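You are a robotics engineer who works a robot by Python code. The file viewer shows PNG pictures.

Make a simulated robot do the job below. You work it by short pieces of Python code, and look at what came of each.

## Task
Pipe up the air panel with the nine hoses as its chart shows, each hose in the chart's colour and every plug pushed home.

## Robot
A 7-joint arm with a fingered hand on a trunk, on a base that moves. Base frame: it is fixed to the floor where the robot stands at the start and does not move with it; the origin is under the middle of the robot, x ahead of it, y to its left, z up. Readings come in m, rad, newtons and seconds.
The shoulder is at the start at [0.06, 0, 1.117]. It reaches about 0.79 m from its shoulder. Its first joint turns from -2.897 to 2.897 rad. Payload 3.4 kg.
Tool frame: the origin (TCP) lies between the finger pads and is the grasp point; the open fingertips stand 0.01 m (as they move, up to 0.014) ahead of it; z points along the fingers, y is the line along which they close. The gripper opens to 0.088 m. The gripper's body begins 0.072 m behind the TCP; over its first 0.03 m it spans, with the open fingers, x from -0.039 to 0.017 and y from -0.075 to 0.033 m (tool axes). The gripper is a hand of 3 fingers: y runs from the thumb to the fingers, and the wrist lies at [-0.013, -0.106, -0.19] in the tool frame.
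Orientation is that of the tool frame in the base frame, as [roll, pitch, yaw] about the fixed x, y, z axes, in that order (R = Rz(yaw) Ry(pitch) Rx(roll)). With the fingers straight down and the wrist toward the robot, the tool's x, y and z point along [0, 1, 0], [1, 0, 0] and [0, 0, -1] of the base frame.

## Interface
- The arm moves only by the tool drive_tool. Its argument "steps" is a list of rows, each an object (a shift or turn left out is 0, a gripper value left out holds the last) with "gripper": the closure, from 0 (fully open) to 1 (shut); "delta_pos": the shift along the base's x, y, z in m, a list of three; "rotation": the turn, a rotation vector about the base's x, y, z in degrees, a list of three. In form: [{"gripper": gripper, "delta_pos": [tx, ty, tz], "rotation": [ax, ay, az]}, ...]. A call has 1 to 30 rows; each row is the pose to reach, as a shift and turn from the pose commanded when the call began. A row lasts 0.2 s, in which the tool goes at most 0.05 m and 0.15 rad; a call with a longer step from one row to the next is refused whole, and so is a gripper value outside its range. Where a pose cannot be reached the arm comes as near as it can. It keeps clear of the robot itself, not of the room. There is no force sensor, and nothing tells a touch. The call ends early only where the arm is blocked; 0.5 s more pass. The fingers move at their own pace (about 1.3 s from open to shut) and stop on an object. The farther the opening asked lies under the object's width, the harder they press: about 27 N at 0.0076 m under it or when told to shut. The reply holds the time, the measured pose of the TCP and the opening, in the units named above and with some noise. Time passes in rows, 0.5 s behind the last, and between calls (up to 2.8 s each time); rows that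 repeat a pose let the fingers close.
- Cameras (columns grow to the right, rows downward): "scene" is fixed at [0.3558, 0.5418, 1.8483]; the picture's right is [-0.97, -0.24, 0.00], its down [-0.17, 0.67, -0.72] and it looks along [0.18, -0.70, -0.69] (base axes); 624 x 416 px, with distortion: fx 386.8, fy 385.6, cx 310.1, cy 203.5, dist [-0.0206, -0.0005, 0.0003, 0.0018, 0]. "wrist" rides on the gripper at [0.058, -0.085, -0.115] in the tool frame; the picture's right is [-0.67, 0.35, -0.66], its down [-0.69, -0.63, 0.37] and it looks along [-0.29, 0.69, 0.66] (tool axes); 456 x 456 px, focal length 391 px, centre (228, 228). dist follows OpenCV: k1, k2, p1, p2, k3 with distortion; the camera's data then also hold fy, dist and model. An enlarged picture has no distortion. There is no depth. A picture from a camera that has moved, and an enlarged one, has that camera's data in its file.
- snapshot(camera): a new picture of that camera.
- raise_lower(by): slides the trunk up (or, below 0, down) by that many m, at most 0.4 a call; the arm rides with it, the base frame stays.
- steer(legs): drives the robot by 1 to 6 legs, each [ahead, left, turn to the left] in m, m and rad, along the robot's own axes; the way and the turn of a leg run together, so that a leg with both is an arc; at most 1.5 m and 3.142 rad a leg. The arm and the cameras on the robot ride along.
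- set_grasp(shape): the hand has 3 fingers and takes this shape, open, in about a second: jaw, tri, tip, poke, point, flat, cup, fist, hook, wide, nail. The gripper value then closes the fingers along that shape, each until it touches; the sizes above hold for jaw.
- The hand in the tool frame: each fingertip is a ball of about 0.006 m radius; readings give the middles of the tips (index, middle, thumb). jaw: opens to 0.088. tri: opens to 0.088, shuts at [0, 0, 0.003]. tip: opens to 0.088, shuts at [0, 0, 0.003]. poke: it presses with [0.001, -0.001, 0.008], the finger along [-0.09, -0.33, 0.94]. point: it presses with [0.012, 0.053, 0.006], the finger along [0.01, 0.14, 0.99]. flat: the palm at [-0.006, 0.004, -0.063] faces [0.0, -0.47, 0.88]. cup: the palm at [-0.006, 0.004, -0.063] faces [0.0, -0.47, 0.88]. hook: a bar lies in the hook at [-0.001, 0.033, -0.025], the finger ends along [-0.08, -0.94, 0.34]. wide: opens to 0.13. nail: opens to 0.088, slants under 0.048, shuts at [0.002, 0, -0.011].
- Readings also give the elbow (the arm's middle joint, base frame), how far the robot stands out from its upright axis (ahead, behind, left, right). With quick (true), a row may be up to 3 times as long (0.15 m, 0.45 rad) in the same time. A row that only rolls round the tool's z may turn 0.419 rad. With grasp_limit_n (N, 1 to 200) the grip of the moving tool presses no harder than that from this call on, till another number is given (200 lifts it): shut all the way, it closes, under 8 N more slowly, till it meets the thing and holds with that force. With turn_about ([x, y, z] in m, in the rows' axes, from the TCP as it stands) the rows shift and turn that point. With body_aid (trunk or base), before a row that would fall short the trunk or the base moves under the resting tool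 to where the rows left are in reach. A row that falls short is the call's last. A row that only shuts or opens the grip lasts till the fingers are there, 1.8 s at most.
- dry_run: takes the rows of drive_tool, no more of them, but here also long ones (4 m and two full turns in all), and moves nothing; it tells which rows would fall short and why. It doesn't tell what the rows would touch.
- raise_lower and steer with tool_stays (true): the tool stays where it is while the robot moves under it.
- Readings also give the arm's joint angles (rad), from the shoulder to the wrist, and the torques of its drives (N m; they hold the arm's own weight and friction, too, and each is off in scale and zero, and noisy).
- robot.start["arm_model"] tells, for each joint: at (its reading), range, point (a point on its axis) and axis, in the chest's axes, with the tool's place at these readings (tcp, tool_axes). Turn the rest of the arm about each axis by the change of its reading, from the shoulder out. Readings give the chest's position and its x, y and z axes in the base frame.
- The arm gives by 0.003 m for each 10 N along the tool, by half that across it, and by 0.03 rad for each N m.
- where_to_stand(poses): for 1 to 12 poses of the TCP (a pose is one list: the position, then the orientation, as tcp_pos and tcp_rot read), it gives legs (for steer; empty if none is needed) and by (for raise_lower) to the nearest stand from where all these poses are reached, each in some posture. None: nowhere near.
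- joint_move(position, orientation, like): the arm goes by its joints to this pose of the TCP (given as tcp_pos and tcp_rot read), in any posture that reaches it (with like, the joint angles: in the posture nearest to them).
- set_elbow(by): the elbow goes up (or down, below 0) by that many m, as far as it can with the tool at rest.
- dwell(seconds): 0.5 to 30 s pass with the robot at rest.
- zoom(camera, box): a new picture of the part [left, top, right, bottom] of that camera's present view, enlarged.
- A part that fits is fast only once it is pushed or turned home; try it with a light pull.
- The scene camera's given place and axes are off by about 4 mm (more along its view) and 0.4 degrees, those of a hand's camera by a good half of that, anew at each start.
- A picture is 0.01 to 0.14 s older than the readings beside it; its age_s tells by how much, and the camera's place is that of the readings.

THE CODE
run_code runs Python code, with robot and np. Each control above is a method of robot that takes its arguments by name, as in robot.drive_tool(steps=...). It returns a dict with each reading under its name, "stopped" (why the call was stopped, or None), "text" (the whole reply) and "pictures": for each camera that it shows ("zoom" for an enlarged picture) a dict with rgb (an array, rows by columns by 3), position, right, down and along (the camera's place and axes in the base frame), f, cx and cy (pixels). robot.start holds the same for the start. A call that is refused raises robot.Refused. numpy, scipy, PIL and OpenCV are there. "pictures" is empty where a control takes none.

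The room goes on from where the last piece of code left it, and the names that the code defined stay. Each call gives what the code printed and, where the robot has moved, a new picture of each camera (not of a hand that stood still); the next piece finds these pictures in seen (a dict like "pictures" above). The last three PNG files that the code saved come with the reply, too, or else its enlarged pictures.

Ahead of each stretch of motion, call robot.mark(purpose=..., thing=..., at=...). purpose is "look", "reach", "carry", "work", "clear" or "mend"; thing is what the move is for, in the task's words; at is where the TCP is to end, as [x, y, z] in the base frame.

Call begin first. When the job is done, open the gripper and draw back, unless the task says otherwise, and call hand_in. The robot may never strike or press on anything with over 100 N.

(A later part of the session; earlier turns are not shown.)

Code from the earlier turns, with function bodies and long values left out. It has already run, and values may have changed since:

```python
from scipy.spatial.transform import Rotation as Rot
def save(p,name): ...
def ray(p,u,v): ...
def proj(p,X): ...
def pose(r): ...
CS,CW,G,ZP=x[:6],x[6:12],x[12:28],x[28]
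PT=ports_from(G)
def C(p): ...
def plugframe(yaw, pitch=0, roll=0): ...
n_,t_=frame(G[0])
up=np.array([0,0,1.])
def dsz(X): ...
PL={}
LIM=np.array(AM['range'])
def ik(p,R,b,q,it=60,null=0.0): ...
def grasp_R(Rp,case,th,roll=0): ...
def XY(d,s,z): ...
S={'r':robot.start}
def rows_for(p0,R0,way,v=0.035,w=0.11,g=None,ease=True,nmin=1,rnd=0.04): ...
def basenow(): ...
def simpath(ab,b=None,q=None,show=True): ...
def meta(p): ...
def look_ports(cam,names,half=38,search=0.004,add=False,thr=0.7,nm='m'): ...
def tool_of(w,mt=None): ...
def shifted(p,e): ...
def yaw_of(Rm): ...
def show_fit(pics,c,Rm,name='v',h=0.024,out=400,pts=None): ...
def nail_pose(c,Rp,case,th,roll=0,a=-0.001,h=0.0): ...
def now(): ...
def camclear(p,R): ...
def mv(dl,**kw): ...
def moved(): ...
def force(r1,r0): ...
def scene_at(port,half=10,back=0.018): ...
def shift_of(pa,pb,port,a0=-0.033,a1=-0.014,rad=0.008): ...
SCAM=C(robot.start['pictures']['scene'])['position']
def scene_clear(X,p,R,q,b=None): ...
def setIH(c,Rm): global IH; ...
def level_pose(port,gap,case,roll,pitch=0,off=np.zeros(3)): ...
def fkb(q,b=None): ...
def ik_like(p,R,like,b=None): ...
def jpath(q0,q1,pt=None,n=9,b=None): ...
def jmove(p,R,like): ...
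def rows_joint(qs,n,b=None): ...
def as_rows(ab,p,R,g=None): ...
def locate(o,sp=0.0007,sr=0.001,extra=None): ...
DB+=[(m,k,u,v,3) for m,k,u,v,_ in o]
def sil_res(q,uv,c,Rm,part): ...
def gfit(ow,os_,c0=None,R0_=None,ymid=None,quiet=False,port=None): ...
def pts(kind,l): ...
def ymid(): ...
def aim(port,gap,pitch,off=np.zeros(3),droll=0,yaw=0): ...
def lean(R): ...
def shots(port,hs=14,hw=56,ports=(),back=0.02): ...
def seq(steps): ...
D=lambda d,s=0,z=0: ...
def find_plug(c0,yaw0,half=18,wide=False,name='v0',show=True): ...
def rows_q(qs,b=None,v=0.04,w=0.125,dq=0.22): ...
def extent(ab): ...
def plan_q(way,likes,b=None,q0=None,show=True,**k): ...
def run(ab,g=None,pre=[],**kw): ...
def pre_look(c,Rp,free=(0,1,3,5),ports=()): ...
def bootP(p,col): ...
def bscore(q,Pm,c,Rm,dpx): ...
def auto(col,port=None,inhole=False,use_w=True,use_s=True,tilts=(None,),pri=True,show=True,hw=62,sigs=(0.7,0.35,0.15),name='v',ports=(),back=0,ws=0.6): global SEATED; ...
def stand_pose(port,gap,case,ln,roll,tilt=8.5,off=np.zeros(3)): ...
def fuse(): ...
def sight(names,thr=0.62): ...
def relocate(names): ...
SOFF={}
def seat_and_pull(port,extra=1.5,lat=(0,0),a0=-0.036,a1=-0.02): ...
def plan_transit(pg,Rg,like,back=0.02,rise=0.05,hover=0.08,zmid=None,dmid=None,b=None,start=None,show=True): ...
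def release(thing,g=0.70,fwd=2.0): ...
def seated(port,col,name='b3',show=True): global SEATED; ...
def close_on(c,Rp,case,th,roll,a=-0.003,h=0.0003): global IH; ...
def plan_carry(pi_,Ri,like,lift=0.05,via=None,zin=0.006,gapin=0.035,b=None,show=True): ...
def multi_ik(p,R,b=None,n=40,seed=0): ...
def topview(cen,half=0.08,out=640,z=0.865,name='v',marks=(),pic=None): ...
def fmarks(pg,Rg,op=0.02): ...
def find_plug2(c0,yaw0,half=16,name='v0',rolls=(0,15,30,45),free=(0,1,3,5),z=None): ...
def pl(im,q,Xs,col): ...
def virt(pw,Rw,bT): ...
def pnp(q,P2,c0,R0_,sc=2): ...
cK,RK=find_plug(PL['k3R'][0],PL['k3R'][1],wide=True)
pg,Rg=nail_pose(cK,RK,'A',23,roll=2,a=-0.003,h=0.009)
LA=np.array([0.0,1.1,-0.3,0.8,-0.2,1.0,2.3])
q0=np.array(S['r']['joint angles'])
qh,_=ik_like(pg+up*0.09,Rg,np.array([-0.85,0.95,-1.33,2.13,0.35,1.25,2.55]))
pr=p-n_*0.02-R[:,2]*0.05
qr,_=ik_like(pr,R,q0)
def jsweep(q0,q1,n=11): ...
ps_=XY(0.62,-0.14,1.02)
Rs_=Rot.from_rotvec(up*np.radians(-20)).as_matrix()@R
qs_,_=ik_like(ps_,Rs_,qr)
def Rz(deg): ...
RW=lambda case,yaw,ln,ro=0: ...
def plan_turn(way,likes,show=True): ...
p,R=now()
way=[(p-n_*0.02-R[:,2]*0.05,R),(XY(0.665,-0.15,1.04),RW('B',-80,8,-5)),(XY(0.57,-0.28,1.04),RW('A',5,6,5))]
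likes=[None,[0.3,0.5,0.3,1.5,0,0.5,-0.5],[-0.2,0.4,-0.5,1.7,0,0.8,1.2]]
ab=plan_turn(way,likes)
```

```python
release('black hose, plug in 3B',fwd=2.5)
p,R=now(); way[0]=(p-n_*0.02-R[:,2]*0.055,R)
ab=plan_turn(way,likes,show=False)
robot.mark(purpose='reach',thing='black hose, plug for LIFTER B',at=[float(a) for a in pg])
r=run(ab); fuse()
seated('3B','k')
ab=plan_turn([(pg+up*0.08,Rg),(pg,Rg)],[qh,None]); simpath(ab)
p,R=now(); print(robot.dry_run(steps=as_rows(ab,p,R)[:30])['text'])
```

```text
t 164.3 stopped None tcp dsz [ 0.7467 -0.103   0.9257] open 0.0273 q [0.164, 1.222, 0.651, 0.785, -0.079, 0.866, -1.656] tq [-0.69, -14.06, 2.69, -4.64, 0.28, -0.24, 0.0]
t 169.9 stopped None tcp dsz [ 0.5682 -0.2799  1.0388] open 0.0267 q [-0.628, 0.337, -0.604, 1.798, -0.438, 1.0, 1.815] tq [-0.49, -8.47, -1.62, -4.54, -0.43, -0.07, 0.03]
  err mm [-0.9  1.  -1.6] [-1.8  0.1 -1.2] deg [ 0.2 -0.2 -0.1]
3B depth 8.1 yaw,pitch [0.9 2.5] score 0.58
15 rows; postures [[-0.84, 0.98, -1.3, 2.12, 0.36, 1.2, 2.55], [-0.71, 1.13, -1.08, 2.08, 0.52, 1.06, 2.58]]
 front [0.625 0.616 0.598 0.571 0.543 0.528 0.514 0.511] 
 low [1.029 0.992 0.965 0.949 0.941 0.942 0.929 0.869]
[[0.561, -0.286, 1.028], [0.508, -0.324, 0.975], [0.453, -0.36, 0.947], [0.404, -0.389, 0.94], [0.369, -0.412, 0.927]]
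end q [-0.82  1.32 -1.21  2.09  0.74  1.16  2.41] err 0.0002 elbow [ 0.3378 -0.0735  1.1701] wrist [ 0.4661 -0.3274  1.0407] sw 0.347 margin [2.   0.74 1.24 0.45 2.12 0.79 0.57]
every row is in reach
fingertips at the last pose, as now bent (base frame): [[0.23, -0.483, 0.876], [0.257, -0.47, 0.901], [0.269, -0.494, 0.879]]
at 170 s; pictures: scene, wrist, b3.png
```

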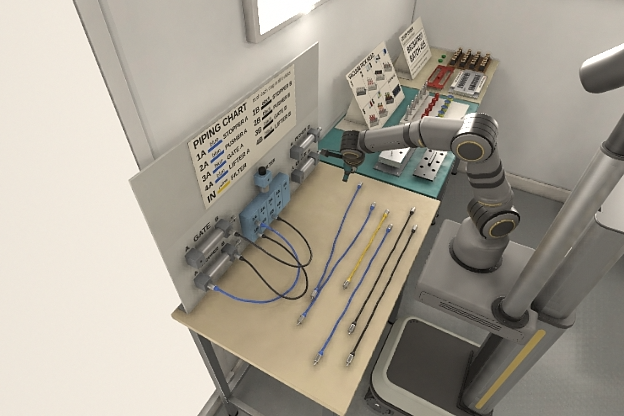

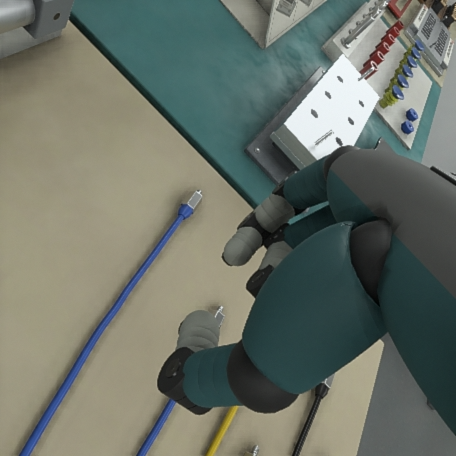

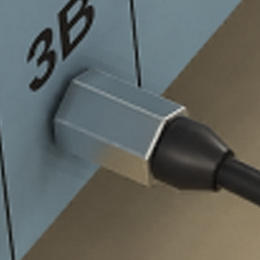

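```python
o=look_ports('wrist',['LIB'],half=17,search=0.006,nm='m')
wq=C(shifted(S['w'],S['e'])); print(proj(wq,PT['LIB']))
if o:
    m,k,u,v,_=o[0]; qq=C(shifted(m,S['e'])); Xa=ray(qq,u,v); print('ray',dsz(Xa[1]) if isinstance(Xa,tuple) else dsz(Xa))
    dr=Xa[1] if isinstance(Xa,tuple) else Xa; dr=dr/np.linalg.norm(dr); vv=PT['LIB']-qq['position']; print('miss mm',dsz(dr*(vv@dr)-vv)*1000)
    DB.append((m,k,u,v,1.0))
for k in ('LIA','LIB','PUA','PUB','STB','GAB','4B'): print(k,dsz(PT[k]),np.round(dsz(SOFF[k])*1000,1))
r=run(ab); fuse()
c2,R2=pre_look(cK,RK)
```

```text
LIB 0.85 [ 1.11 -0.  ] | 
[56.8551 15.9676]
ray [ 0.4317 -0.6356 -0.64  ]
miss mm [-0.1269  0.1913 -0.2757]
LIA [ 0.7539 -0.3023  0.9463] [ 0.  -0.3 -0.1]
LIB [ 0.7539 -0.4221  0.9463] [-0.  -0.4 -0.3]
PUA [ 0.7539 -0.3023  1.0512] [0.  0.2 0.1]
PUB [ 0.7539 -0.4221  1.0512] [ 0.   0.  -0.1]
STB [0.7539 0.0972 0.9463] [-0.  -0.1  0.2]
GAB [0.7539 0.0972 1.0512] [-0.   0.1  0.1]
4B [ 0.7538 -0.1464  0.9314] [-0.  -0.1 -0. ]
t 173.5 stopped None tcp dsz [ 0.3657 -0.4128  0.8684] open 0.0267 q [-0.593, 0.955, -0.939, 2.084, 0.286, 0.986, 2.766] tq [0.15, -8.65, -3.44, -1.51, -0.29, 0.17, 0.0]
  err mm [ 2.5 -1.4  2.3] [ 0.7 -1.   1.1] deg [-0.1 -0.1  0. ]
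plug [ 0.3667 -0.4122  0.8686] [-1.837  0.    -0.053] 0.43 tips mm [[-2.8, -20.3, 8.1], [-1.4, 18.7, 12.5]]
at 174 s; pictures: scene, wrist, m.png, v.png
```

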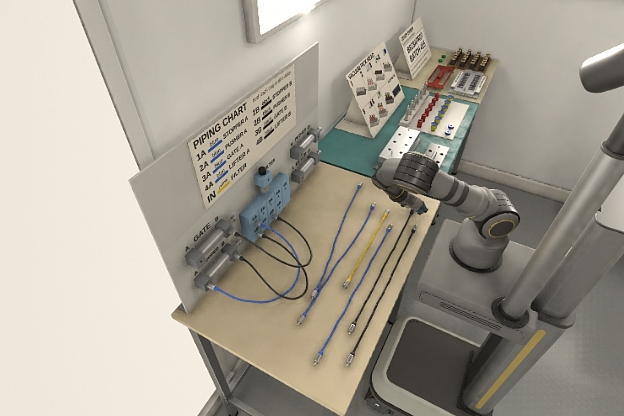

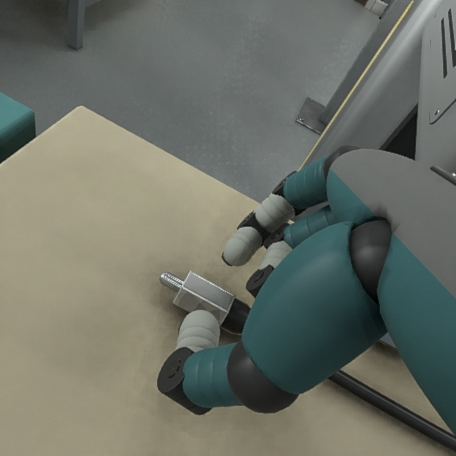

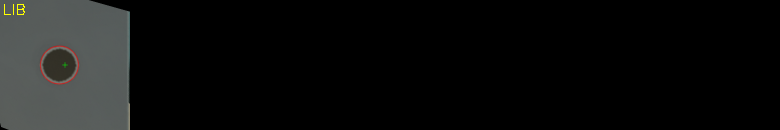

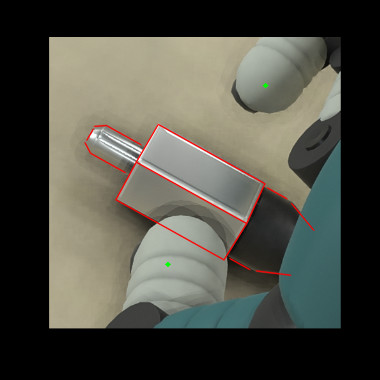

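```python
r=close_on(c2,R2,'A',23,2,a=-0.0035,h=-0.0003)
c,Rm=auto('k',pri=False,use_s=False)
pi_,Ri=stand_pose('LIB',0.02,'A',23,22,tilt=12)
ab=plan_carry(pi_,Ri,[0.1,1.0,-0.3,1.0,-0.1,0.8,1.7],lift=0.09,via=[0.54,-0.42,1.02],zin=0.012,gapin=0.04)
p,R=now(); print(robot.dry_run(steps=as_rows(ab,p,R))['text']); simpath(ab)
```

```text
t 175.9 stopped None tcp dsz [ 0.3663 -0.4112  0.8578] open 0.0113 q [-0.578, 0.981, -0.909, 2.077, 0.305, 0.965, 2.77] tq [-0.1, -8.62, -3.85, -1.48, -0.37, 0.26, -0.03]
[[0.0031, 0.0097, -0.0112], [-0.0076, -0.0034, -0.0462], [0.0029, -0.0141, -0.0125]] err [0.1 0.3 0. ] [-0.1  0.2 -0.2]
plug [ 0.3673 -0.412   0.8672] ypr [-87.4   3.5  -6.3] | in hand [ 4.4 -1.3 -8.2] tilt 19.7 skew -3.3
18 rows; postures [[-0.76, 0.77, -1.16, 2.13, 0.15, 1.15, 2.75], [-0.32, 0.57, -0.77, 1.6, -0.05, 1.2, 2.08], [0.17, 0.73, -0.21, 1.45, -0.07, 0.57, 1.53], [0.17, 0.9, -0.2, 1.19, -0.06, 0.66, 1.55]]
 front [0.514 0.516 0.545 0.573 0.615 0.647 0.672 0.69  0.724] 
 low [0.875 0.941 0.955 0.97  1.    1.002 0.973 0.951 0.935]
[[0.37, -0.413, 0.883], [0.374, -0.412, 0.948], [0.421, -0.413, 0.962], [0.472, -0.414, 0.978], [0.521, -0.419, 1.009], [0.565, -0.425, 1.012], [0.607, -0.425, 0.984], [0.648, -0.422, 0.963], [0.7, -0.421, 0.948]]
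every row is in reach
fingertips at the last pose, as now bent (base frame): [[0.579, -0.598, 0.939], [0.556, -0.59, 0.969], [0.583, -0.576, 0.948]]
end q [-0.17  1.06 -0.82  1.2   0.71  0.75  1.15] err 0.0002 elbow [ 0.3786 -0.2215  1.2254] wrist [ 0.6284 -0.3838  1.1308] sw 0.511 margin [1.97 0.73 1.14 0.45 2.12 0.71 0.56]
at 176 s; pictures: scene, wrist, v.png
```

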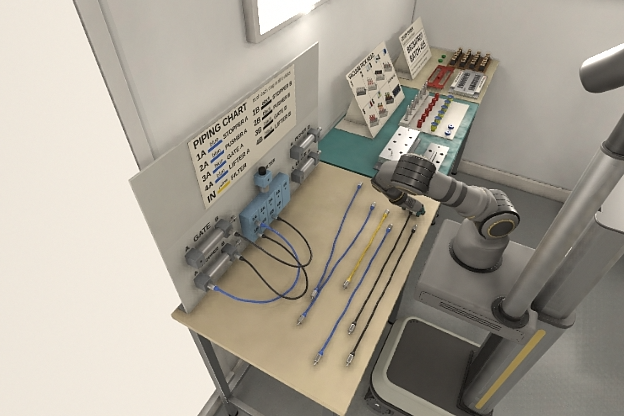

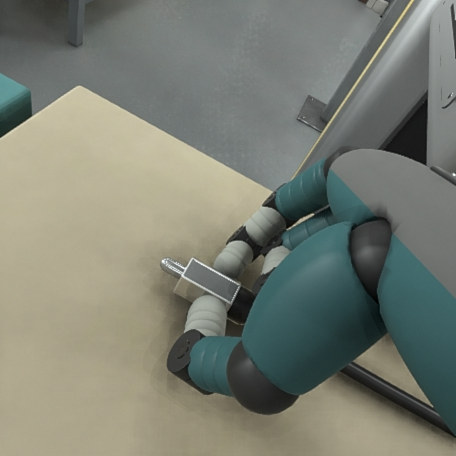

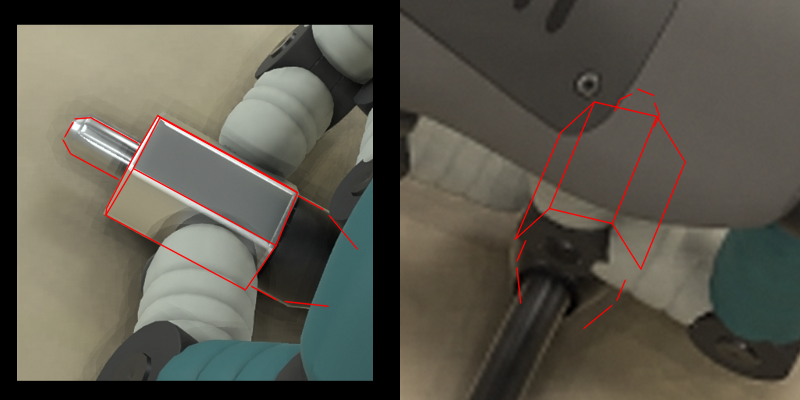

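```python
robot.mark(purpose='carry',thing='black hose, plug for LIFTER B',at=[float(a) for a in pi_])
r=run(ab,g=1.0,grasp_limit_n=27); print(r['fingertips'])
relocate(['LIB'])
c,Rm=auto('k','LIB',tilts=((8,0,0),(16,0,0),(10,0,25),(10,0,-25)))
show_fit([C(shifted(S['pw'],S['e'])),C(S['ps'])],[c,c+S['o']],[Rm,Rm],out=500,h=0.026,name='v')
```

```text
t 180.6 stopped None tcp dsz [ 0.7126 -0.4177  0.9306] open 0.0062 q [-0.01, 0.958, -0.497, 1.197, 0.295, 0.672, 1.363] tq [0.16, -13.05, -2.33, -4.51, -0.04, -0.4, 0.01]
  err mm [-0.6  2.2 -3.9] [-1.6  0.7 -3.2] deg [-0.4  0.1 -0.1]
[[0.0035, 0.0077, -0.0107], [-0.0086, -0.0018, -0.0493], [0.0015, -0.0105, -0.0115]]
LIB 0.68 [-0.5 -1.6] | 
stand shift [ 0.2 -0.1  0.3] [-0.7  0.2  0.2 -0.2  0.4  0.2 -0.3  0.1  1.8  1.3 -0.5]
0.69 [-4.6  9.7  7.3]; 0.69 [-4.7  9.6  7.2]; 0.6 [-4.9  9.4 45.3]; 0.69 [-4.7  9.5  7.3]; plug [ 0.7145 -0.4193  0.9419] ypr [-4.7  9.5  7.3] | in hand [  5.3  -1.5 -10.8] tilt 12.3 skew 0.7
score 0.69 tip - port [-20.5   1.1  -1.1] scene off [ 0.1 -0.2  0.3] lean 22.9
at 181 s; pictures: scene, wrist, v.png
```

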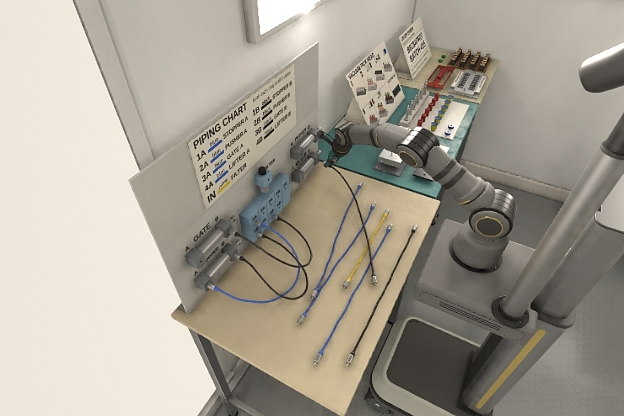

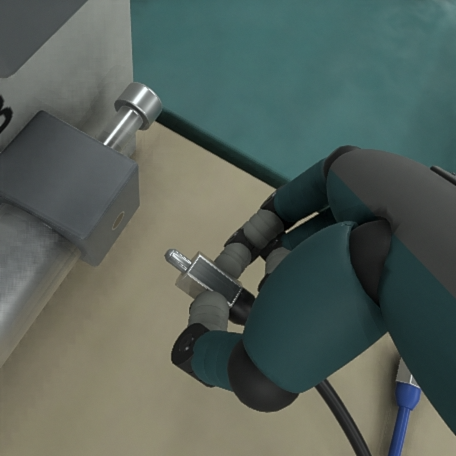

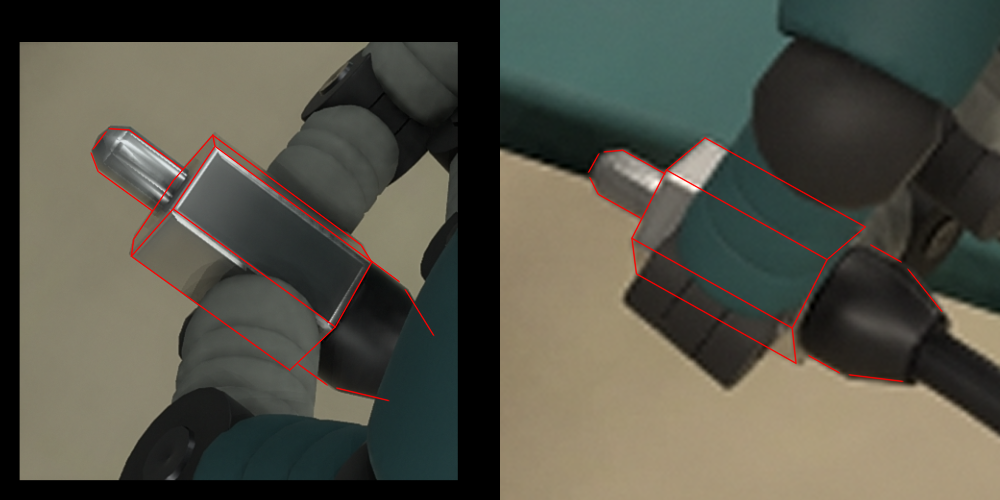

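```python
pi_,Ri=aim('LIB',0.0035,9,yaw=-0.5)
print(dsz(pi_),lean(Ri),camclear(pi_,Ri))
rows,ab=rows_for(*now(),[(pi_,Ri)],v=0.008,w=0.08); simpath(ab)
r=run(ab); FREE=r
relocate(['LIB'])
c,Rm=auto('k','LIB',pri=False)
def showboth(c,Rm,port=None,out=480,h=0.026):
    pts_=None if port is None else [PT[port]+0.0032*(np.cos(a)*t_+np.sin(a)*up) for a in np.arange(8)*np.pi/4]
    show_fit([C(shifted(S['pw'],S['e'])),C(S['ps'])],[c,c+S['o']],[Rm,Rm],out=out,h=h,name='v',pts=pts_)
showboth(c,Rm,'LIB',h=0.03)
```

```text
[ 0.7305 -0.4191  0.9316] 20.9 [ 0.7544 -0.3813  1.0915]
end q [ 0.03  1.02 -0.47  1.07  0.3   0.72  1.3 ] err 0.0001 elbow [ 0.3764 -0.2611  1.2287] wrist [ 0.6446 -0.3868  1.129 ] sw 0.527 margin [2.83 1.04 2.07 1.03 2.57 1.28 1.65]
t 181.9 stopped None tcp dsz [ 0.7294 -0.4198  0.9329] open 0.0062 q [0.045, 1.021, -0.463, 1.052, 0.295, 0.733, 1.299] tq [-0.01, -13.72, -2.24, -5.04, -0.13, -0.32, 0.01]
  err mm [-0.7 -2.1  1.9] [-1.1 -0.7  1.3] deg [ 0.4 -0.2 -0.2]
LIB 0.39 [-1.1  3.5] | 
stand shift [-0.2  0.6 -0.3] [-0.   0.9 -0.4  0.   0.   0.   0.  -1.   0.4]
plug [ 0.7308 -0.4235  0.945 ] ypr [-0.8 10.2  5.9] | in hand [  5.5  -1.5 -10.8] tilt 11.3 skew 0.3
score 0.63 tip - port [-4.  -1.5  2.1] scene off [ 0.8  0.5 -0. ] lean 21.1
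at 182 s; pictures: scene, wrist, v.png
```

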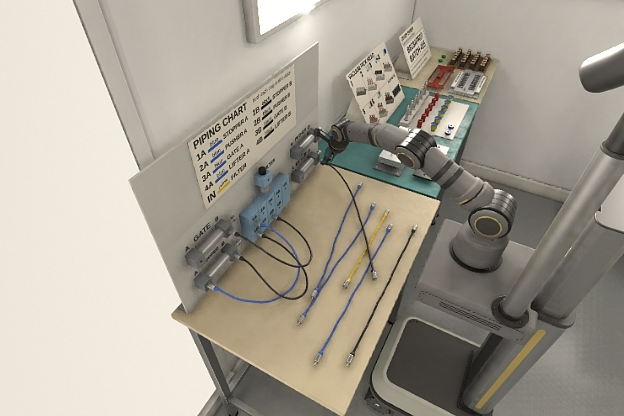

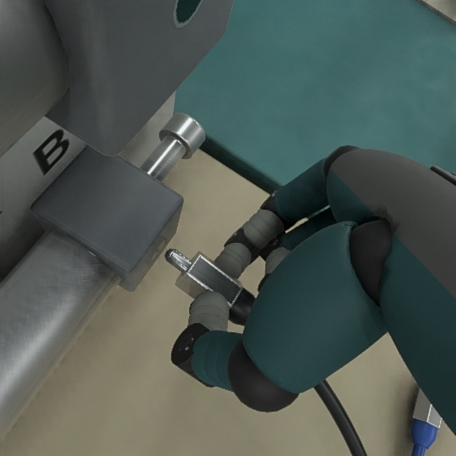

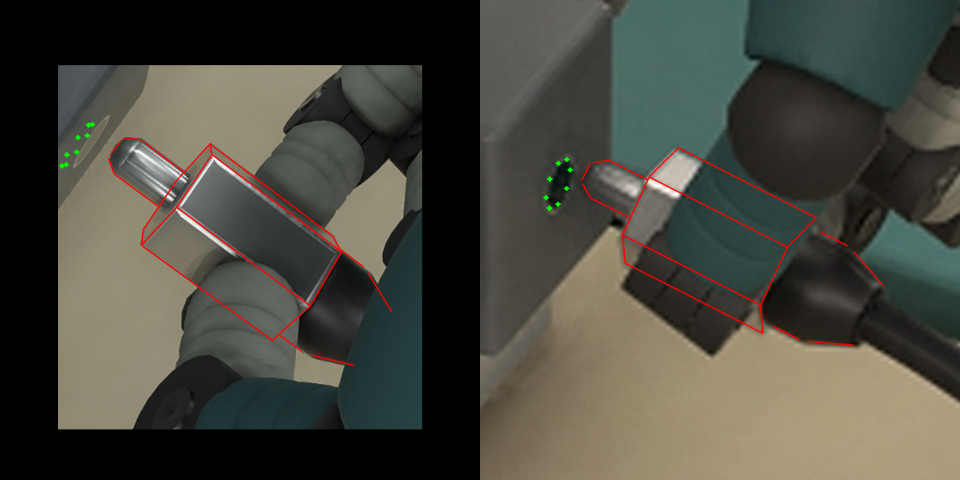

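```python
def disp2uv(q,c,x,y,out,h):
    sc=out/(2*h*q['f']/np.linalg.norm(c-q['position'])); return proj(q,c)+(np.array([x,y])-out/2)/sc
def man_port(port,x,y,c,out=480,h=0.03):
    uv=disp2uv(C(shifted(S['pw'],S['e'])),c,x,y,out,h); o=[(meta(S['pw']),port,uv[0],uv[1],1.0)]
    S['e']=np.zeros(6); pr_=pose(S['r'])[0]-tool_of(S['w'])[0]; locate(o,extra=lambda e:(e[:3]-pr_)/0.0008)
man_port('LIB',91,142,c)
c,Rm=auto('k','LIB',pri=False); showboth(c,Rm,'LIB',h=0.03)
```

```text
stand shift [ 0.7  1.4 -0.3] [-1.3  0.2  1.5  1.7 -0.5  0.3 -0.5  0.2  1.4 -0.3  0.3]
plug [ 0.7316 -0.4226  0.9448] ypr [-0.8  9.9  6.3] | in hand [  5.4  -1.4 -10.8] tilt 11.7 skew 0.4
score 0.65 tip - port [-3.5 -0.9  1.9] scene off [ 0.  -0.2  0.2] lean 21.1
at 182 s; pictures: v.png
```

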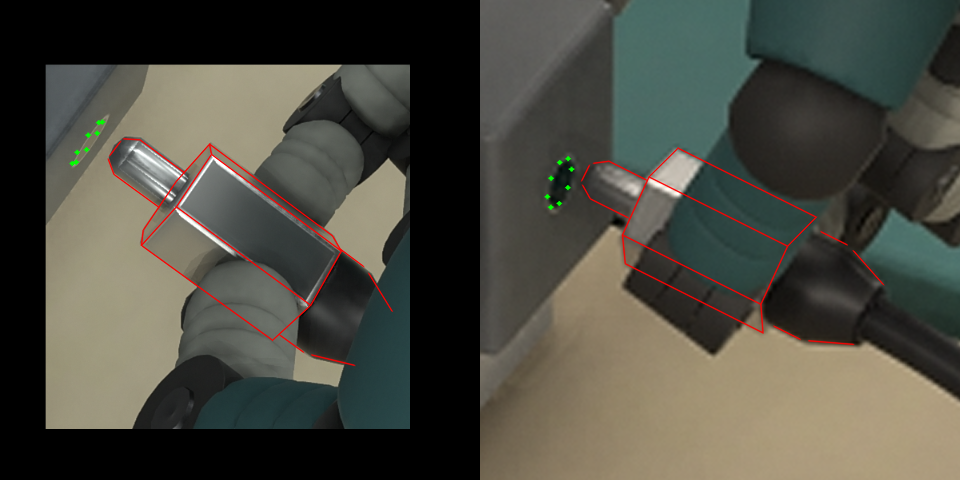

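```python
robot.mark(purpose='work',thing='black hose, plug into LIFTER B',at=[float(a) for a in now()[0]+XY(0.014,0.001,0.001)])
r=mv([(1.3,0.8,-2.0),(3.3,0.8,-2.1),(6,0.8,-1.8),(7.5,0.9,-0.6),(8,1.1,1.0),(8.2,1.2,1.8)]); moved(); print(force(r,FREE)); fuse()
c,Rm=auto('k','LIB',pri=False,inhole=True,tilts=(None,18)); showboth(c,Rm,'LIB',h=0.03)
```

```text
t 183.2 stopped None tcp dsz [ 0.7358 -0.4208  0.9327] open 0.0061 q [0.054, 1.054, -0.464, 0.991, 0.295, 0.764, 1.312] tq [-1.42, -16.59, -1.71, -7.59, 0.31, -1.27, 0.12]
moved fk [ 6.  -0.  -0.7] tcp [ 6.5 -1.  -0.2]
[3.9 1.2 3.5]
plug [ 0.7361 -0.423   0.9445] ypr [4.1 5.1 9. ] | in hand [  4.7  -2.  -10.6] tilt 17.6 skew -2.5
score 0.59 tip - port [1.6 0.7 0. ] scene off [0.9 0.4 0.1] lean 20.9
at 183 s; pictures: scene, wrist, v.png
```

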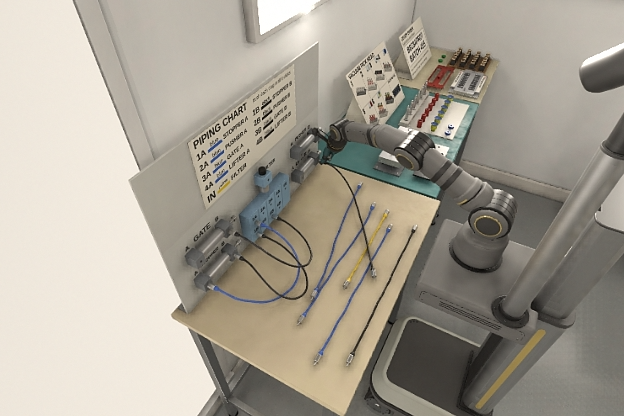

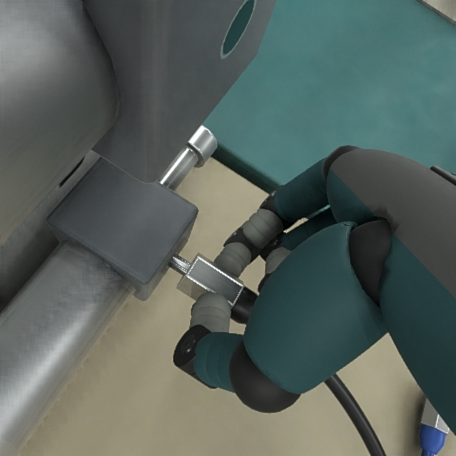

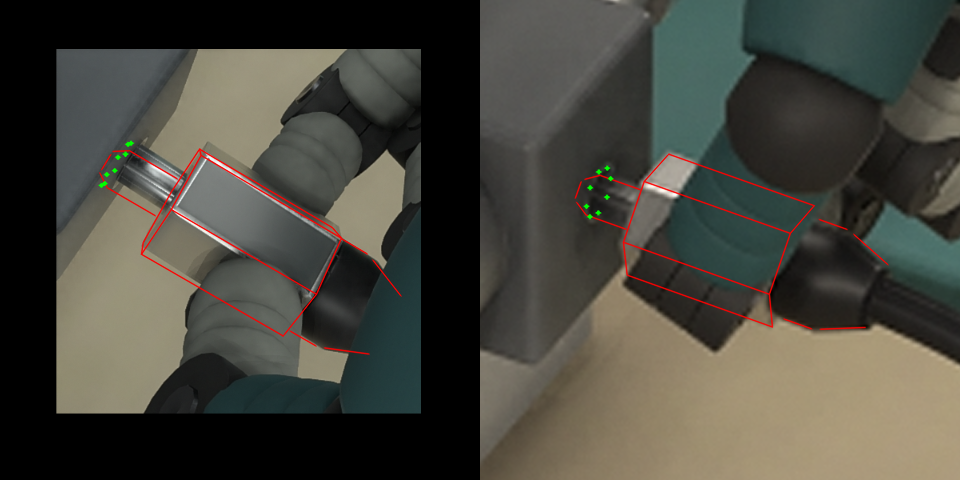

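```python
e0=S['e'].copy(); man_port('LIB',129,158,c); EOFF=S['e']-e0; print(dsz(EOFF[:3])*1000)
c,Rm=auto('k','LIB',pri=False,inhole=True,tilts=(None,(16,1,0))); showboth(c,Rm,'LIB',h=0.03)
```

```text
stand shift [ 1.   0.8 -0.5] [-1.3  0.5  1.6  0.8 -0.7  0.4 -0.5  0.1  0.8  1.3  0.2]
[ 0.652   1.0041 -0.1493]
plug [ 0.7368 -0.4226  0.9444] ypr [1.8 5.8 2.7] | in hand [  4.8  -1.4 -10.9] tilt 16.2 skew -0.6
score 0.62 tip - port [ 2.  -0.   0.3] scene off [ 0.3 -0.3  0.5] lean 20.9
at 183 s; pictures: v.png
```

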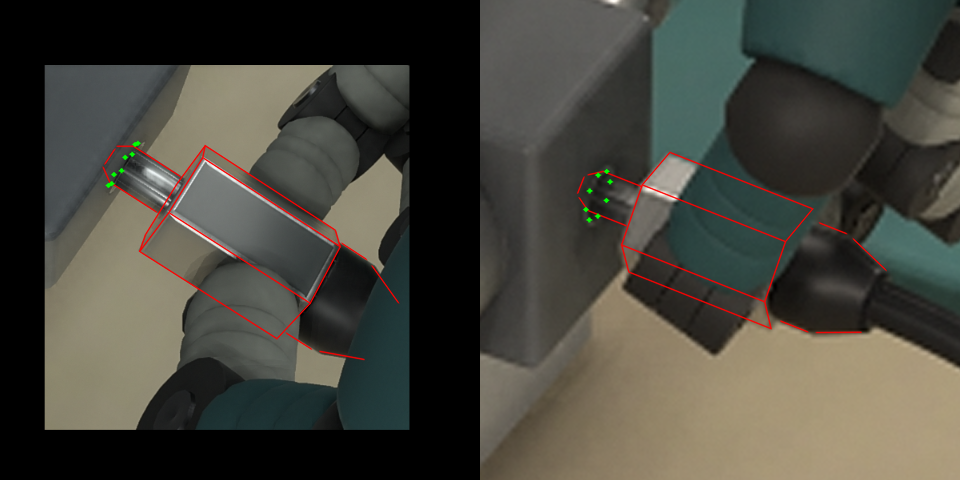

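```python
r=mv([(0.8,0.4,0.9),(3.5,0.6,1.2),(7,0.6,1.2),(10.5,0.6,1.1),(13.3,0.6,1.1)]); moved(); print(force(r,FREE)); fuse(); S['e']=S['e']+EOFF
c,Rm=auto('k','LIB',pri=False,inhole=True,back=0.002); showboth(c,Rm,'LIB',h=0.03)
```

```text
t 184.6 stopped None tcp dsz [ 0.7452 -0.4207  0.9346] open 0.0061 q [0.07, 1.112, -0.469, 0.88, 0.29, 0.817, 1.333] tq [-3.0, -19.31, -1.19, -10.36, 0.89, -3.36, 0.33]
moved fk [10.3 -0.9  0.2] tcp [9.4 0.1 1.9]
[14.2  0.4  3.8]
plug [ 0.7446 -0.4229  0.9459] ypr [4.7 3.1 0.9] | in hand [  2.3  -1.3 -11.8] tilt 19.6 skew -2.2
score 0.63 tip - port [9.4 0.5 0.6] scene off [-0.7 -0.4 -0. ] lean 20.7
at 185 s; pictures: scene, wrist, v.png
```

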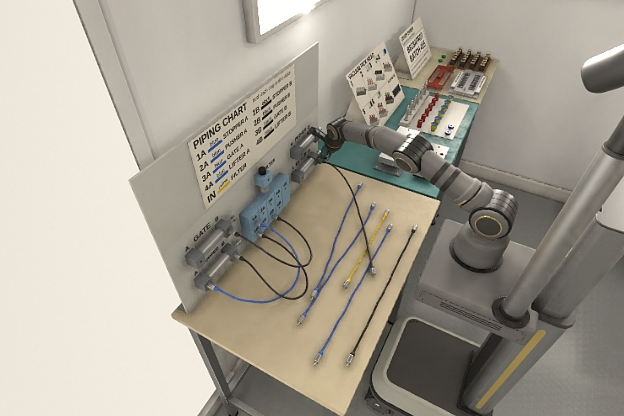

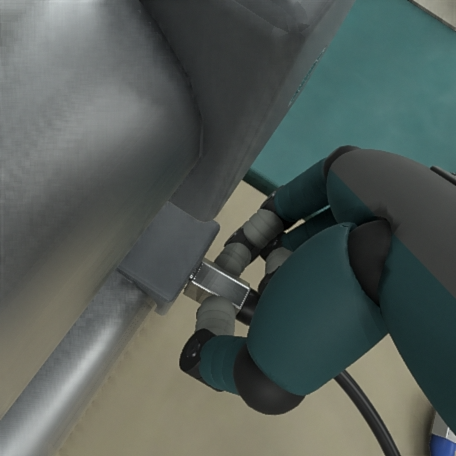

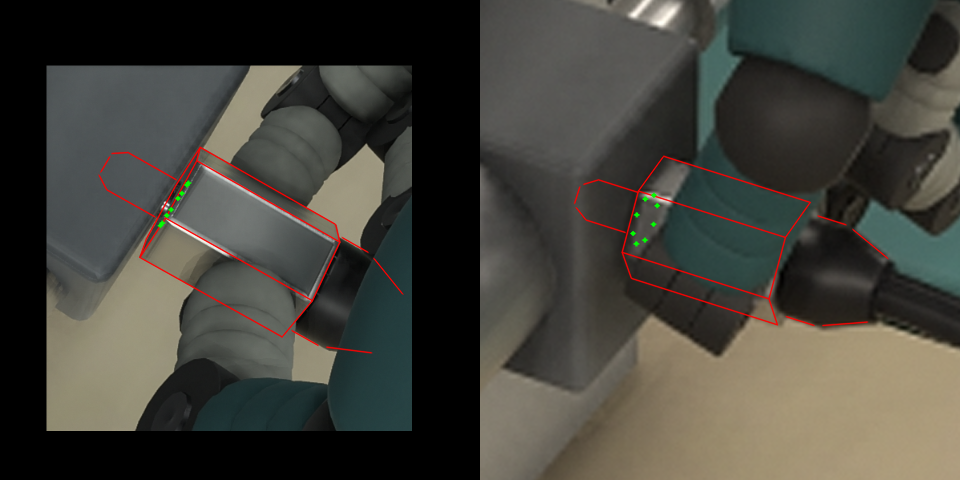

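```python
pa=scene_at('LIB'); r=mv([(1.2,0.5,0),(2.4,0.9,0)]); pb=scene_at('LIB'); print(force(r,FREE),shift_of(pa,pb,'LIB',-0.036,-0.02,0.006))
w1=np.asarray(robot.zoom(camera='wrist',box=[165,235,245,315])['pictures']['zoom']['rgb']).astype(np.uint8)
ok=seat_and_pull('LIB',extra=1.0,lat=(-0.5,-0.3))
w2=np.asarray(robot.zoom(camera='wrist',box=[165,235,245,315])['pictures']['zoom']['rgb']).astype(np.uint8)
save(np.hstack([w1,w2]),'v1')
topview(XY(0.42,-0.09,0.865),half=0.1,name='v0');
```

```text
t 185.4 stopped None tcp dsz [ 0.7473 -0.4199  0.9356] open 0.0067 q [0.072, 1.124, -0.469, 0.857, 0.288, 0.831, 1.34] tq [-3.62, -19.99, -0.91, -11.77, 1.09, -3.87, 0.39]
[16.8  0.8  4.8] (array([0.8 , 0.01]), np.float64(0.993))
t 186.1 stopped None tcp dsz [ 0.7475 -0.42    0.9355] open 0.0066 q [0.072, 1.122, -0.469, 0.86, 0.288, 0.826, 1.34] tq [-3.85, -18.95, -0.4, -10.0, 1.03, -3.36, 0.24]
press [14.9  1.6  2.5] (array([0.04, 0.01]), np.float64(1.0))
t 187.2 stopped None tcp dsz [ 0.7459 -0.42    0.935 ] open 0.0062 q [0.059, 1.089, -0.468, 0.918, 0.29, 0.798, 1.328] tq [-1.4, -17.09, -1.22, -6.38, 0.3, -0.59, -0.08]
pull [-0.1  2.7  4.2] (array([-0.11, -0.41]), np.float64(0.983))
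at 187 s; pictures: scene, wrist, v.png, v1.png, v0.png
```

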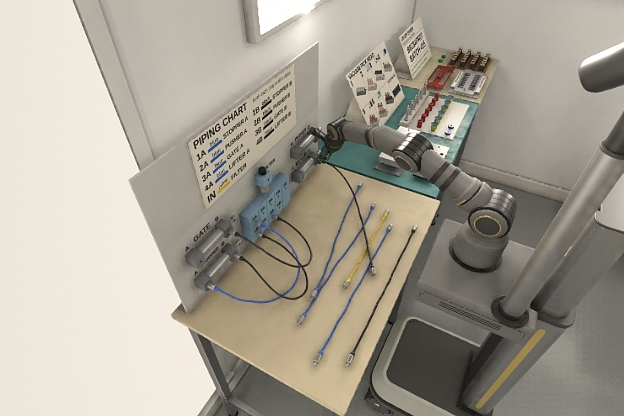

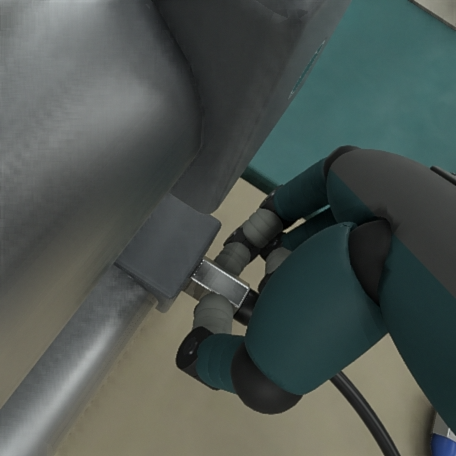

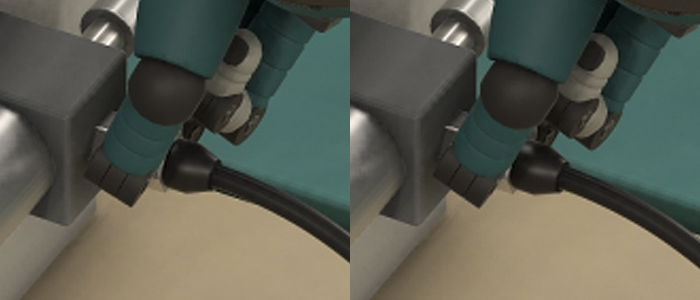

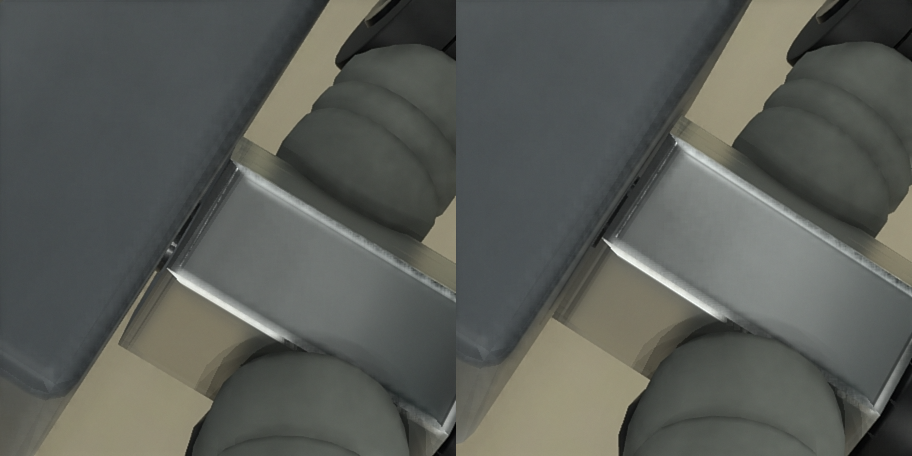

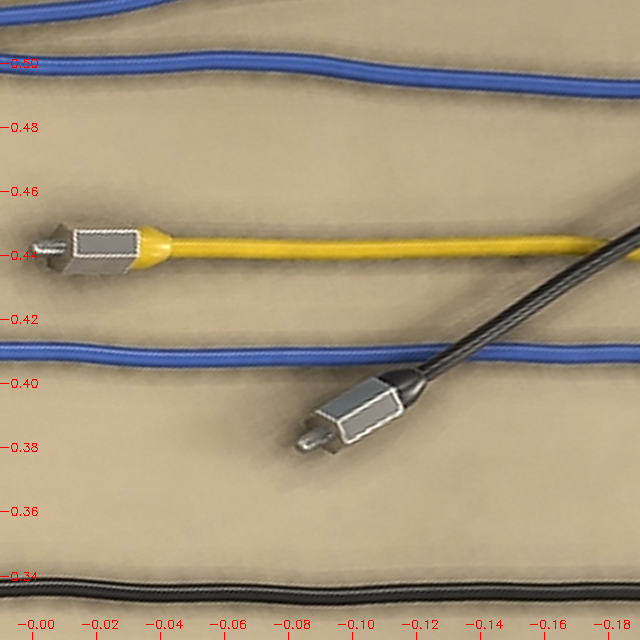

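```python
pb=scene_at('LIB'); r=mv([(-1.8,0,-0.2),(-3.6,0,-0.4)]); pc=scene_at('LIB'); print(force(r,FREE),shift_of(pb,pc,'LIB',-0.036,-0.02,0.006))
w2=np.asarray(robot.zoom(camera='wrist',box=[165,235,245,315])['pictures']['zoom']['rgb']).astype(np.uint8); save(w2,'v1')
X=XY(0.3925,-0.1025,0.865); X=X+(SCAM-X)*0.004
cK,RK=find_plug2(X,G[0]+np.radians(119),free=(0,1,3,4,5))
pg,Rg=nail_pose(cK,plugframe(yaw_of(RK)),'B',21,roll=-11,a=-0.002,h=0.011)
for q in sorted(multi_ik(pg,Rg,n=20),key=lambda q:q[6]): print('  ',np.round(q,2),np.round(dsz(fkb(q)[2][3]),3) )
```

```text
t 188.0 stopped None tcp dsz [ 0.744 -0.418  0.935] open 0.0062 q [0.056, 1.075, -0.468, 0.944, 0.29, 0.784, 1.321] tq [-0.85, -16.2, -2.1, -4.34, -0.15, 0.4, -0.19]
[-5.9  2.8  4.2] (array([ 0.5 , -0.72]), np.float64(0.987))
0 0.5 [ 0.3895 -0.0976  0.8685] [121.3  -0.3 -13.1]
15 0.5 [ 0.3894 -0.0974  0.8689] [121.3  -0.3  46.9]
30 0.51 [ 0.3893 -0.097   0.8696] [120.9  -0.7  43.4]
45 0.51 [ 0.3893 -0.0972  0.8693] [120.9  -0.7  43.6]
   [ 0.59  1.06  1.12  2.02 -0.67  1.24 -2.89] [ 0.351 -0.342  1.232]
   [-2.41 -1.47 -1.77  2.02  2.12 -1.52  0.5 ] [ 0.355 -0.386  1.138]
   [-0.95  0.69 -0.64  2.02  0.61  1.21  2.34] [ 0.266 -0.097  1.3  ]
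   [-0.31  0.58  0.07  2.02  0.19  1.08  2.68] [ 0.302 -0.184  1.317]
   [ 0.07  0.64  0.49  2.02 -0.07  1.07  2.9 ] [ 0.32  -0.234  1.308]
at 188 s; pictures: scene, wrist, v1.png, v0.png
```

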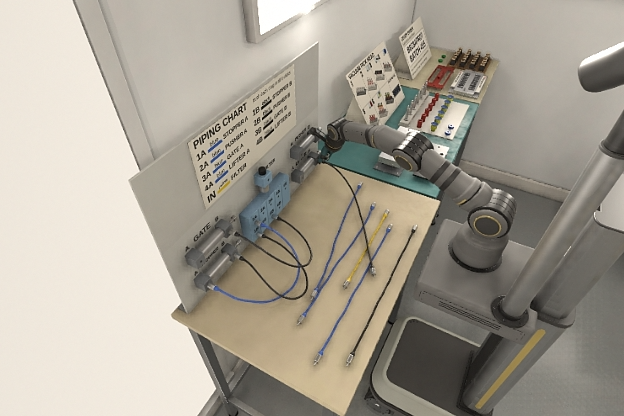

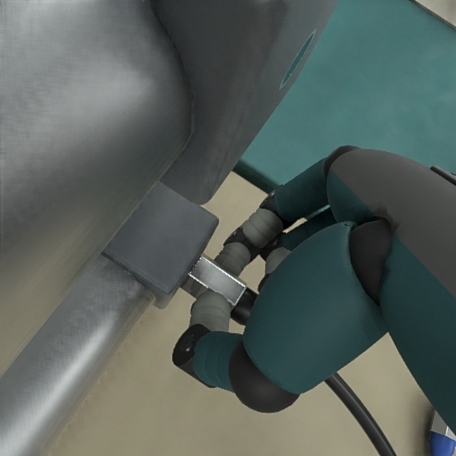

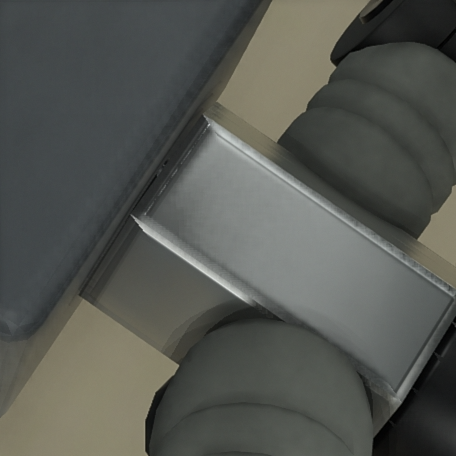

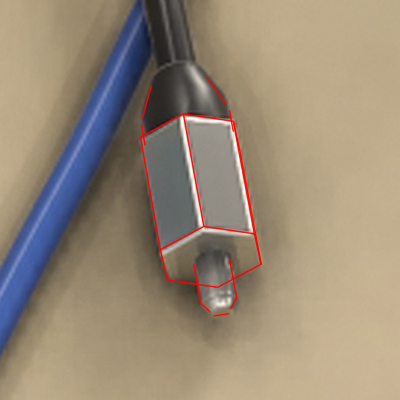

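```python
def simp0(ab,q=None,null=0.0):
    b=basenow(); q=np.array(S['r']['joint angles'] if q is None else q); Q=[]
    for p,R in ab: q,e,P_=ik(p,R,b,q,null=null); Q.append(q)
    Q=np.array(Q); print('sim end',np.round(q,2),'err',round(e,4),'elbow',np.round(dsz(P_[3]),3),'min|J6|',np.abs(Q[:,5]).min().round(2),'margin',np.round(np.minimum(Q-LIM[:,0],LIM[:,1]-Q).min(0),2)); return q
p,R=now()
way=[(p-n_*0.025-R[:,2]*0.055,R),(XY(0.655,-0.35,1.04),RW('A',80,6,5)),(XY(0.56,-0.2,1.04),RW('B',5,6,-5))]
likes=[None,[0.3,0.5,0.0,1.5,0,0.5,0.2],[0.5,0.4,0.6,1.7,0,0.8,-1.6]]
ab=plan_turn(way,likes); q1=simp0(ab)
qg=np.array([0.7,1.25,1.25,2.02,-0.8,1.3,-2.78])
for th in (14,21,28):
    a_,b_=nail_pose(cK,plugframe(yaw_of(RK)),'B',th,roll=-11,a=-0.002,h=0.011); print(th,np.round(ik_like(a_,b_,qg)[0],2))
ab2=plan_q([(pg+up*0.08,Rg),(pg,Rg)],[qg,None],q0=None,show=False) if False else rows_for(*ab[-1],[(pg+up*0.08,Rg),(pg,Rg)],v=0.04,w=0.13)[1]
simp0(ab2,q1); print(len(ab2))
print(robot.dry_run(steps=as_rows((ab+ab2)[1::2],p,R))['text'])
```

```text
26 rows; postures [[0.05, 0.83, -0.48, 1.23, 0.27, 0.74, 1.22], [0.44, 0.46, 0.19, 1.55, 0.12, 0.59, -0.17], [0.7, 0.48, 0.73, 1.64, 0.28, 1.12, -1.85]]
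 front [0.757 0.713 0.703 0.704 0.704 0.701 0.691 0.675 0.658 0.641 0.621 0.608 0.606] 
 low [0.945 0.979 0.987 0.999 1.015 1.032 1.036 1.028 1.024 1.024 1.027 1.032 1.039]
[[0.733, -0.426, 0.949], [0.687, -0.418, 0.985], [0.673, -0.39, 1.001], [0.662, -0.365, 1.023], [0.646, -0.337, 1.035], [0.622, -0.301, 1.026], [0.6, -0.268, 1.025], [0.58, -0.236, 1.029], [0.563, -0.205, 1.038]]
sim end [ 0.62  0.46  0.62  1.64  0.34  1.13 -1.89] err 0.0001 elbow [ 0.265 -0.302  1.339] min|J6| 0.61 margin [2.24 1.05 1.94 0.93 2.52 0.87 1.11]
14 [ 0.6   1.16  1.22  2.04 -0.85  1.33 -2.65]
21 [ 0.66  1.22  1.24  2.02 -0.82  1.35 -2.77]
28 [ 0.71  1.28  1.24  1.99 -0.79  1.37 -2.89]
sim end [ 0.65  1.19  1.22  2.02 -0.8   1.33 -2.79] err 0.0 elbow [ 0.355 -0.361  1.204] min|J6| 1.14 margin [2.07 0.87 1.17 0.54 2.07 0.55 0.21]
20
would fall short: row 13, 14, 15, 16, 17 (row 13: joint 6, 7 at its end (1 is at the shoulder); short by 0.004 m and 0.942 rad; another posture of the arm reaches the last pose; with body_aid the robot looks for a place from which the rows are in reach)
fingertips at the last pose, as now bent (base frame): [[0.341, -0.198, 0.879], [0.344, -0.201, 0.921], [0.36, -0.192, 0.885]]
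at 188 s; pictures: scene, wrist
```

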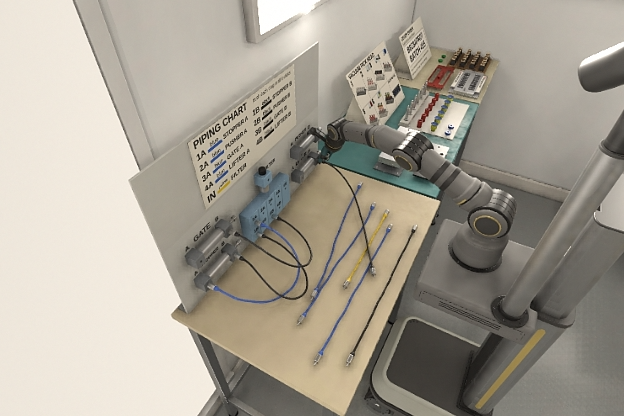

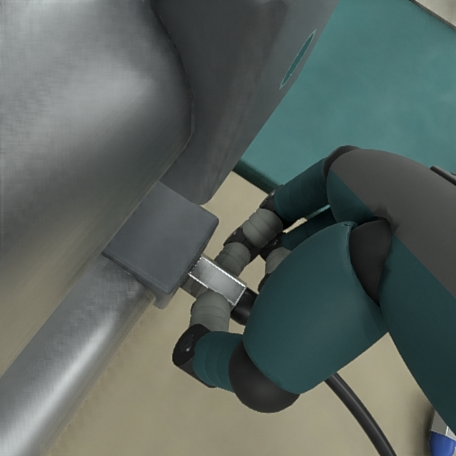

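```python
def as_rows(ab,p,R,g=None):
    o=[]; prev=np.zeros(3)
    for a,B in ab:
        v=Rot.from_matrix(B@R.T).as_rotvec(); n=np.linalg.norm(v)
        if n>1e-6:
            v2=v*(n-2*np.pi)/n
            if np.linalg.norm(v2-prev)<np.linalg.norm(v-prev): v=v2
        prev=v; o.append({'delta_pos':(a-p).tolist(),'rotation':np.degrees(v).tolist()})
    if g is not None:
        for x in o: x['gripper']=float(g)
    return o
print([round(np.linalg.norm(x['rotation'])) for x in as_rows(ab,p,R)])
print(robot.dry_run(steps=as_rows((ab+ab2)[1::2],p,R))['text'])
```

```text
[0, 2, 10, 18, 26, 34, 42, 50, 58, 66, 74, 82, 90, 98, 106, 114, 122, 130, 138, 146, 154, 162, 170, 177, 184, 188]
every row is in reach
fingertips at the last pose, as now bent (base frame): [[0.341, -0.198, 0.879], [0.344, -0.201, 0.921], [0.36, -0.192, 0.885]]
at 188 s; pictures: scene, wrist
```

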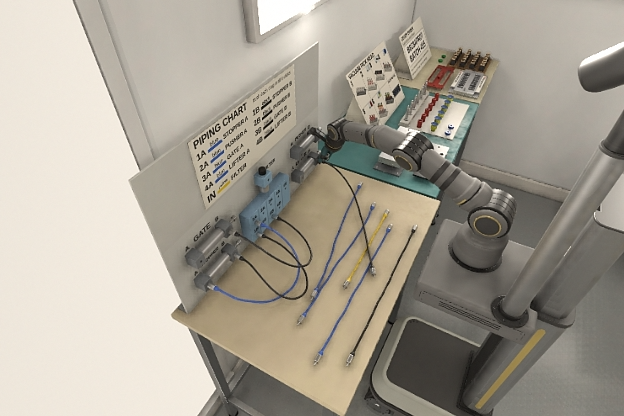

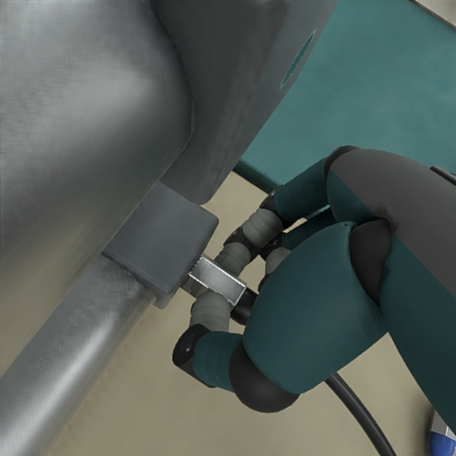

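```python
release('black hose, plug in LIFTER B',fwd=2.5,g=0.72)
pg,Rg=nail_pose(cK,plugframe(yaw_of(RK)),'B',19,roll=-11,a=-0.002,h=0.011)
p,R=now()
way=[(p-n_*0.025-R[:,2]*0.055,R),(XY(0.655,-0.35,1.04),RW('A',80,6,5)),(XY(0.565,-0.205,1.04),RW('B',-8,6,-5))]
ab=plan_turn(way,likes,show=False); print(round(np.linalg.norm(as_rows(ab,p,R)[-1]['rotation'])))
robot.mark(purpose='reach',thing='black hose, plug for 4B',at=[float(a) for a in pg])
r=run(ab); fuse()
seated('LIB','k')
X=cK; cK,RK=find_plug2(cK,yaw_of(RK),rolls=(44,),free=(0,1,3,4,5))
pg,Rg=nail_pose(cK,plugframe(yaw_of(RK)),'B',19,roll=-11,a=-0.002,h=0.011)
ab=rows_for(*now(),[(pg+up*0.08,Rg),(pg,Rg)],v=0.04,w=0.14)[1]; simp0(ab)
if np.linalg.norm(cK-X)<0.004:
    r=run(ab); fuse(); c2,R2=pre_look(cK,RK)
```

```text
t 188.9 stopped None tcp dsz [ 0.7448 -0.418   0.9359] open 0.0219 q [0.058, 1.082, -0.468, 0.93, 0.29, 0.791, 1.325] tq [-0.22, -14.67, -2.22, -4.51, -0.13, -0.36, -0.02]
175
t 194.4 stopped None tcp dsz [ 0.5635 -0.2039  1.0392] open 0.0254 q [0.621, 0.391, 0.59, 1.719, 0.407, 0.998, -1.759] tq [0.08, -8.21, 1.56, -4.88, 0.36, 0.12, -0.04]
  err mm [-1.5  0.4 -0.8] [-1.5  1.1 -0.8] deg [ 0.  -0.3 -0.1]
LIB depth 10.0 yaw,pitch [0.5 2.9] score 0.59
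44 0.51 [ 0.3894 -0.0979  0.8683] [122.1  -4.6  43.7]
sim end [ 0.62  1.15  1.19  2.02 -0.79  1.31 -2.79] err 0.0 elbow [ 0.356 -0.352  1.213] min|J6| 1.01 margin [2.09 0.91 1.19 0.53 2.07 0.56 0.21]
t 199.2 stopped None tcp dsz [ 0.3873 -0.0964  0.8682] open 0.0254 q [0.564, 1.03, 1.101, 2.023, -0.679, 1.232, -2.875] tq [0.23, -8.95, 4.14, -1.69, 0.15, 0.17, 0.02]
  err mm [-0.4 -1.7 -1.6] [-1.4 -1.4 -1.7] deg [-0.1 -0.4 -0.3]
plug [ 0.3887 -0.0977  0.8683] [1.889 0.069 0.762] 0.41 tips mm [[-3.1, 18.1, -9.0], [-3.9, -1.3, 21.6]]
at 199 s; pictures: scene, wrist, b3.png, v0.png, v.png
```

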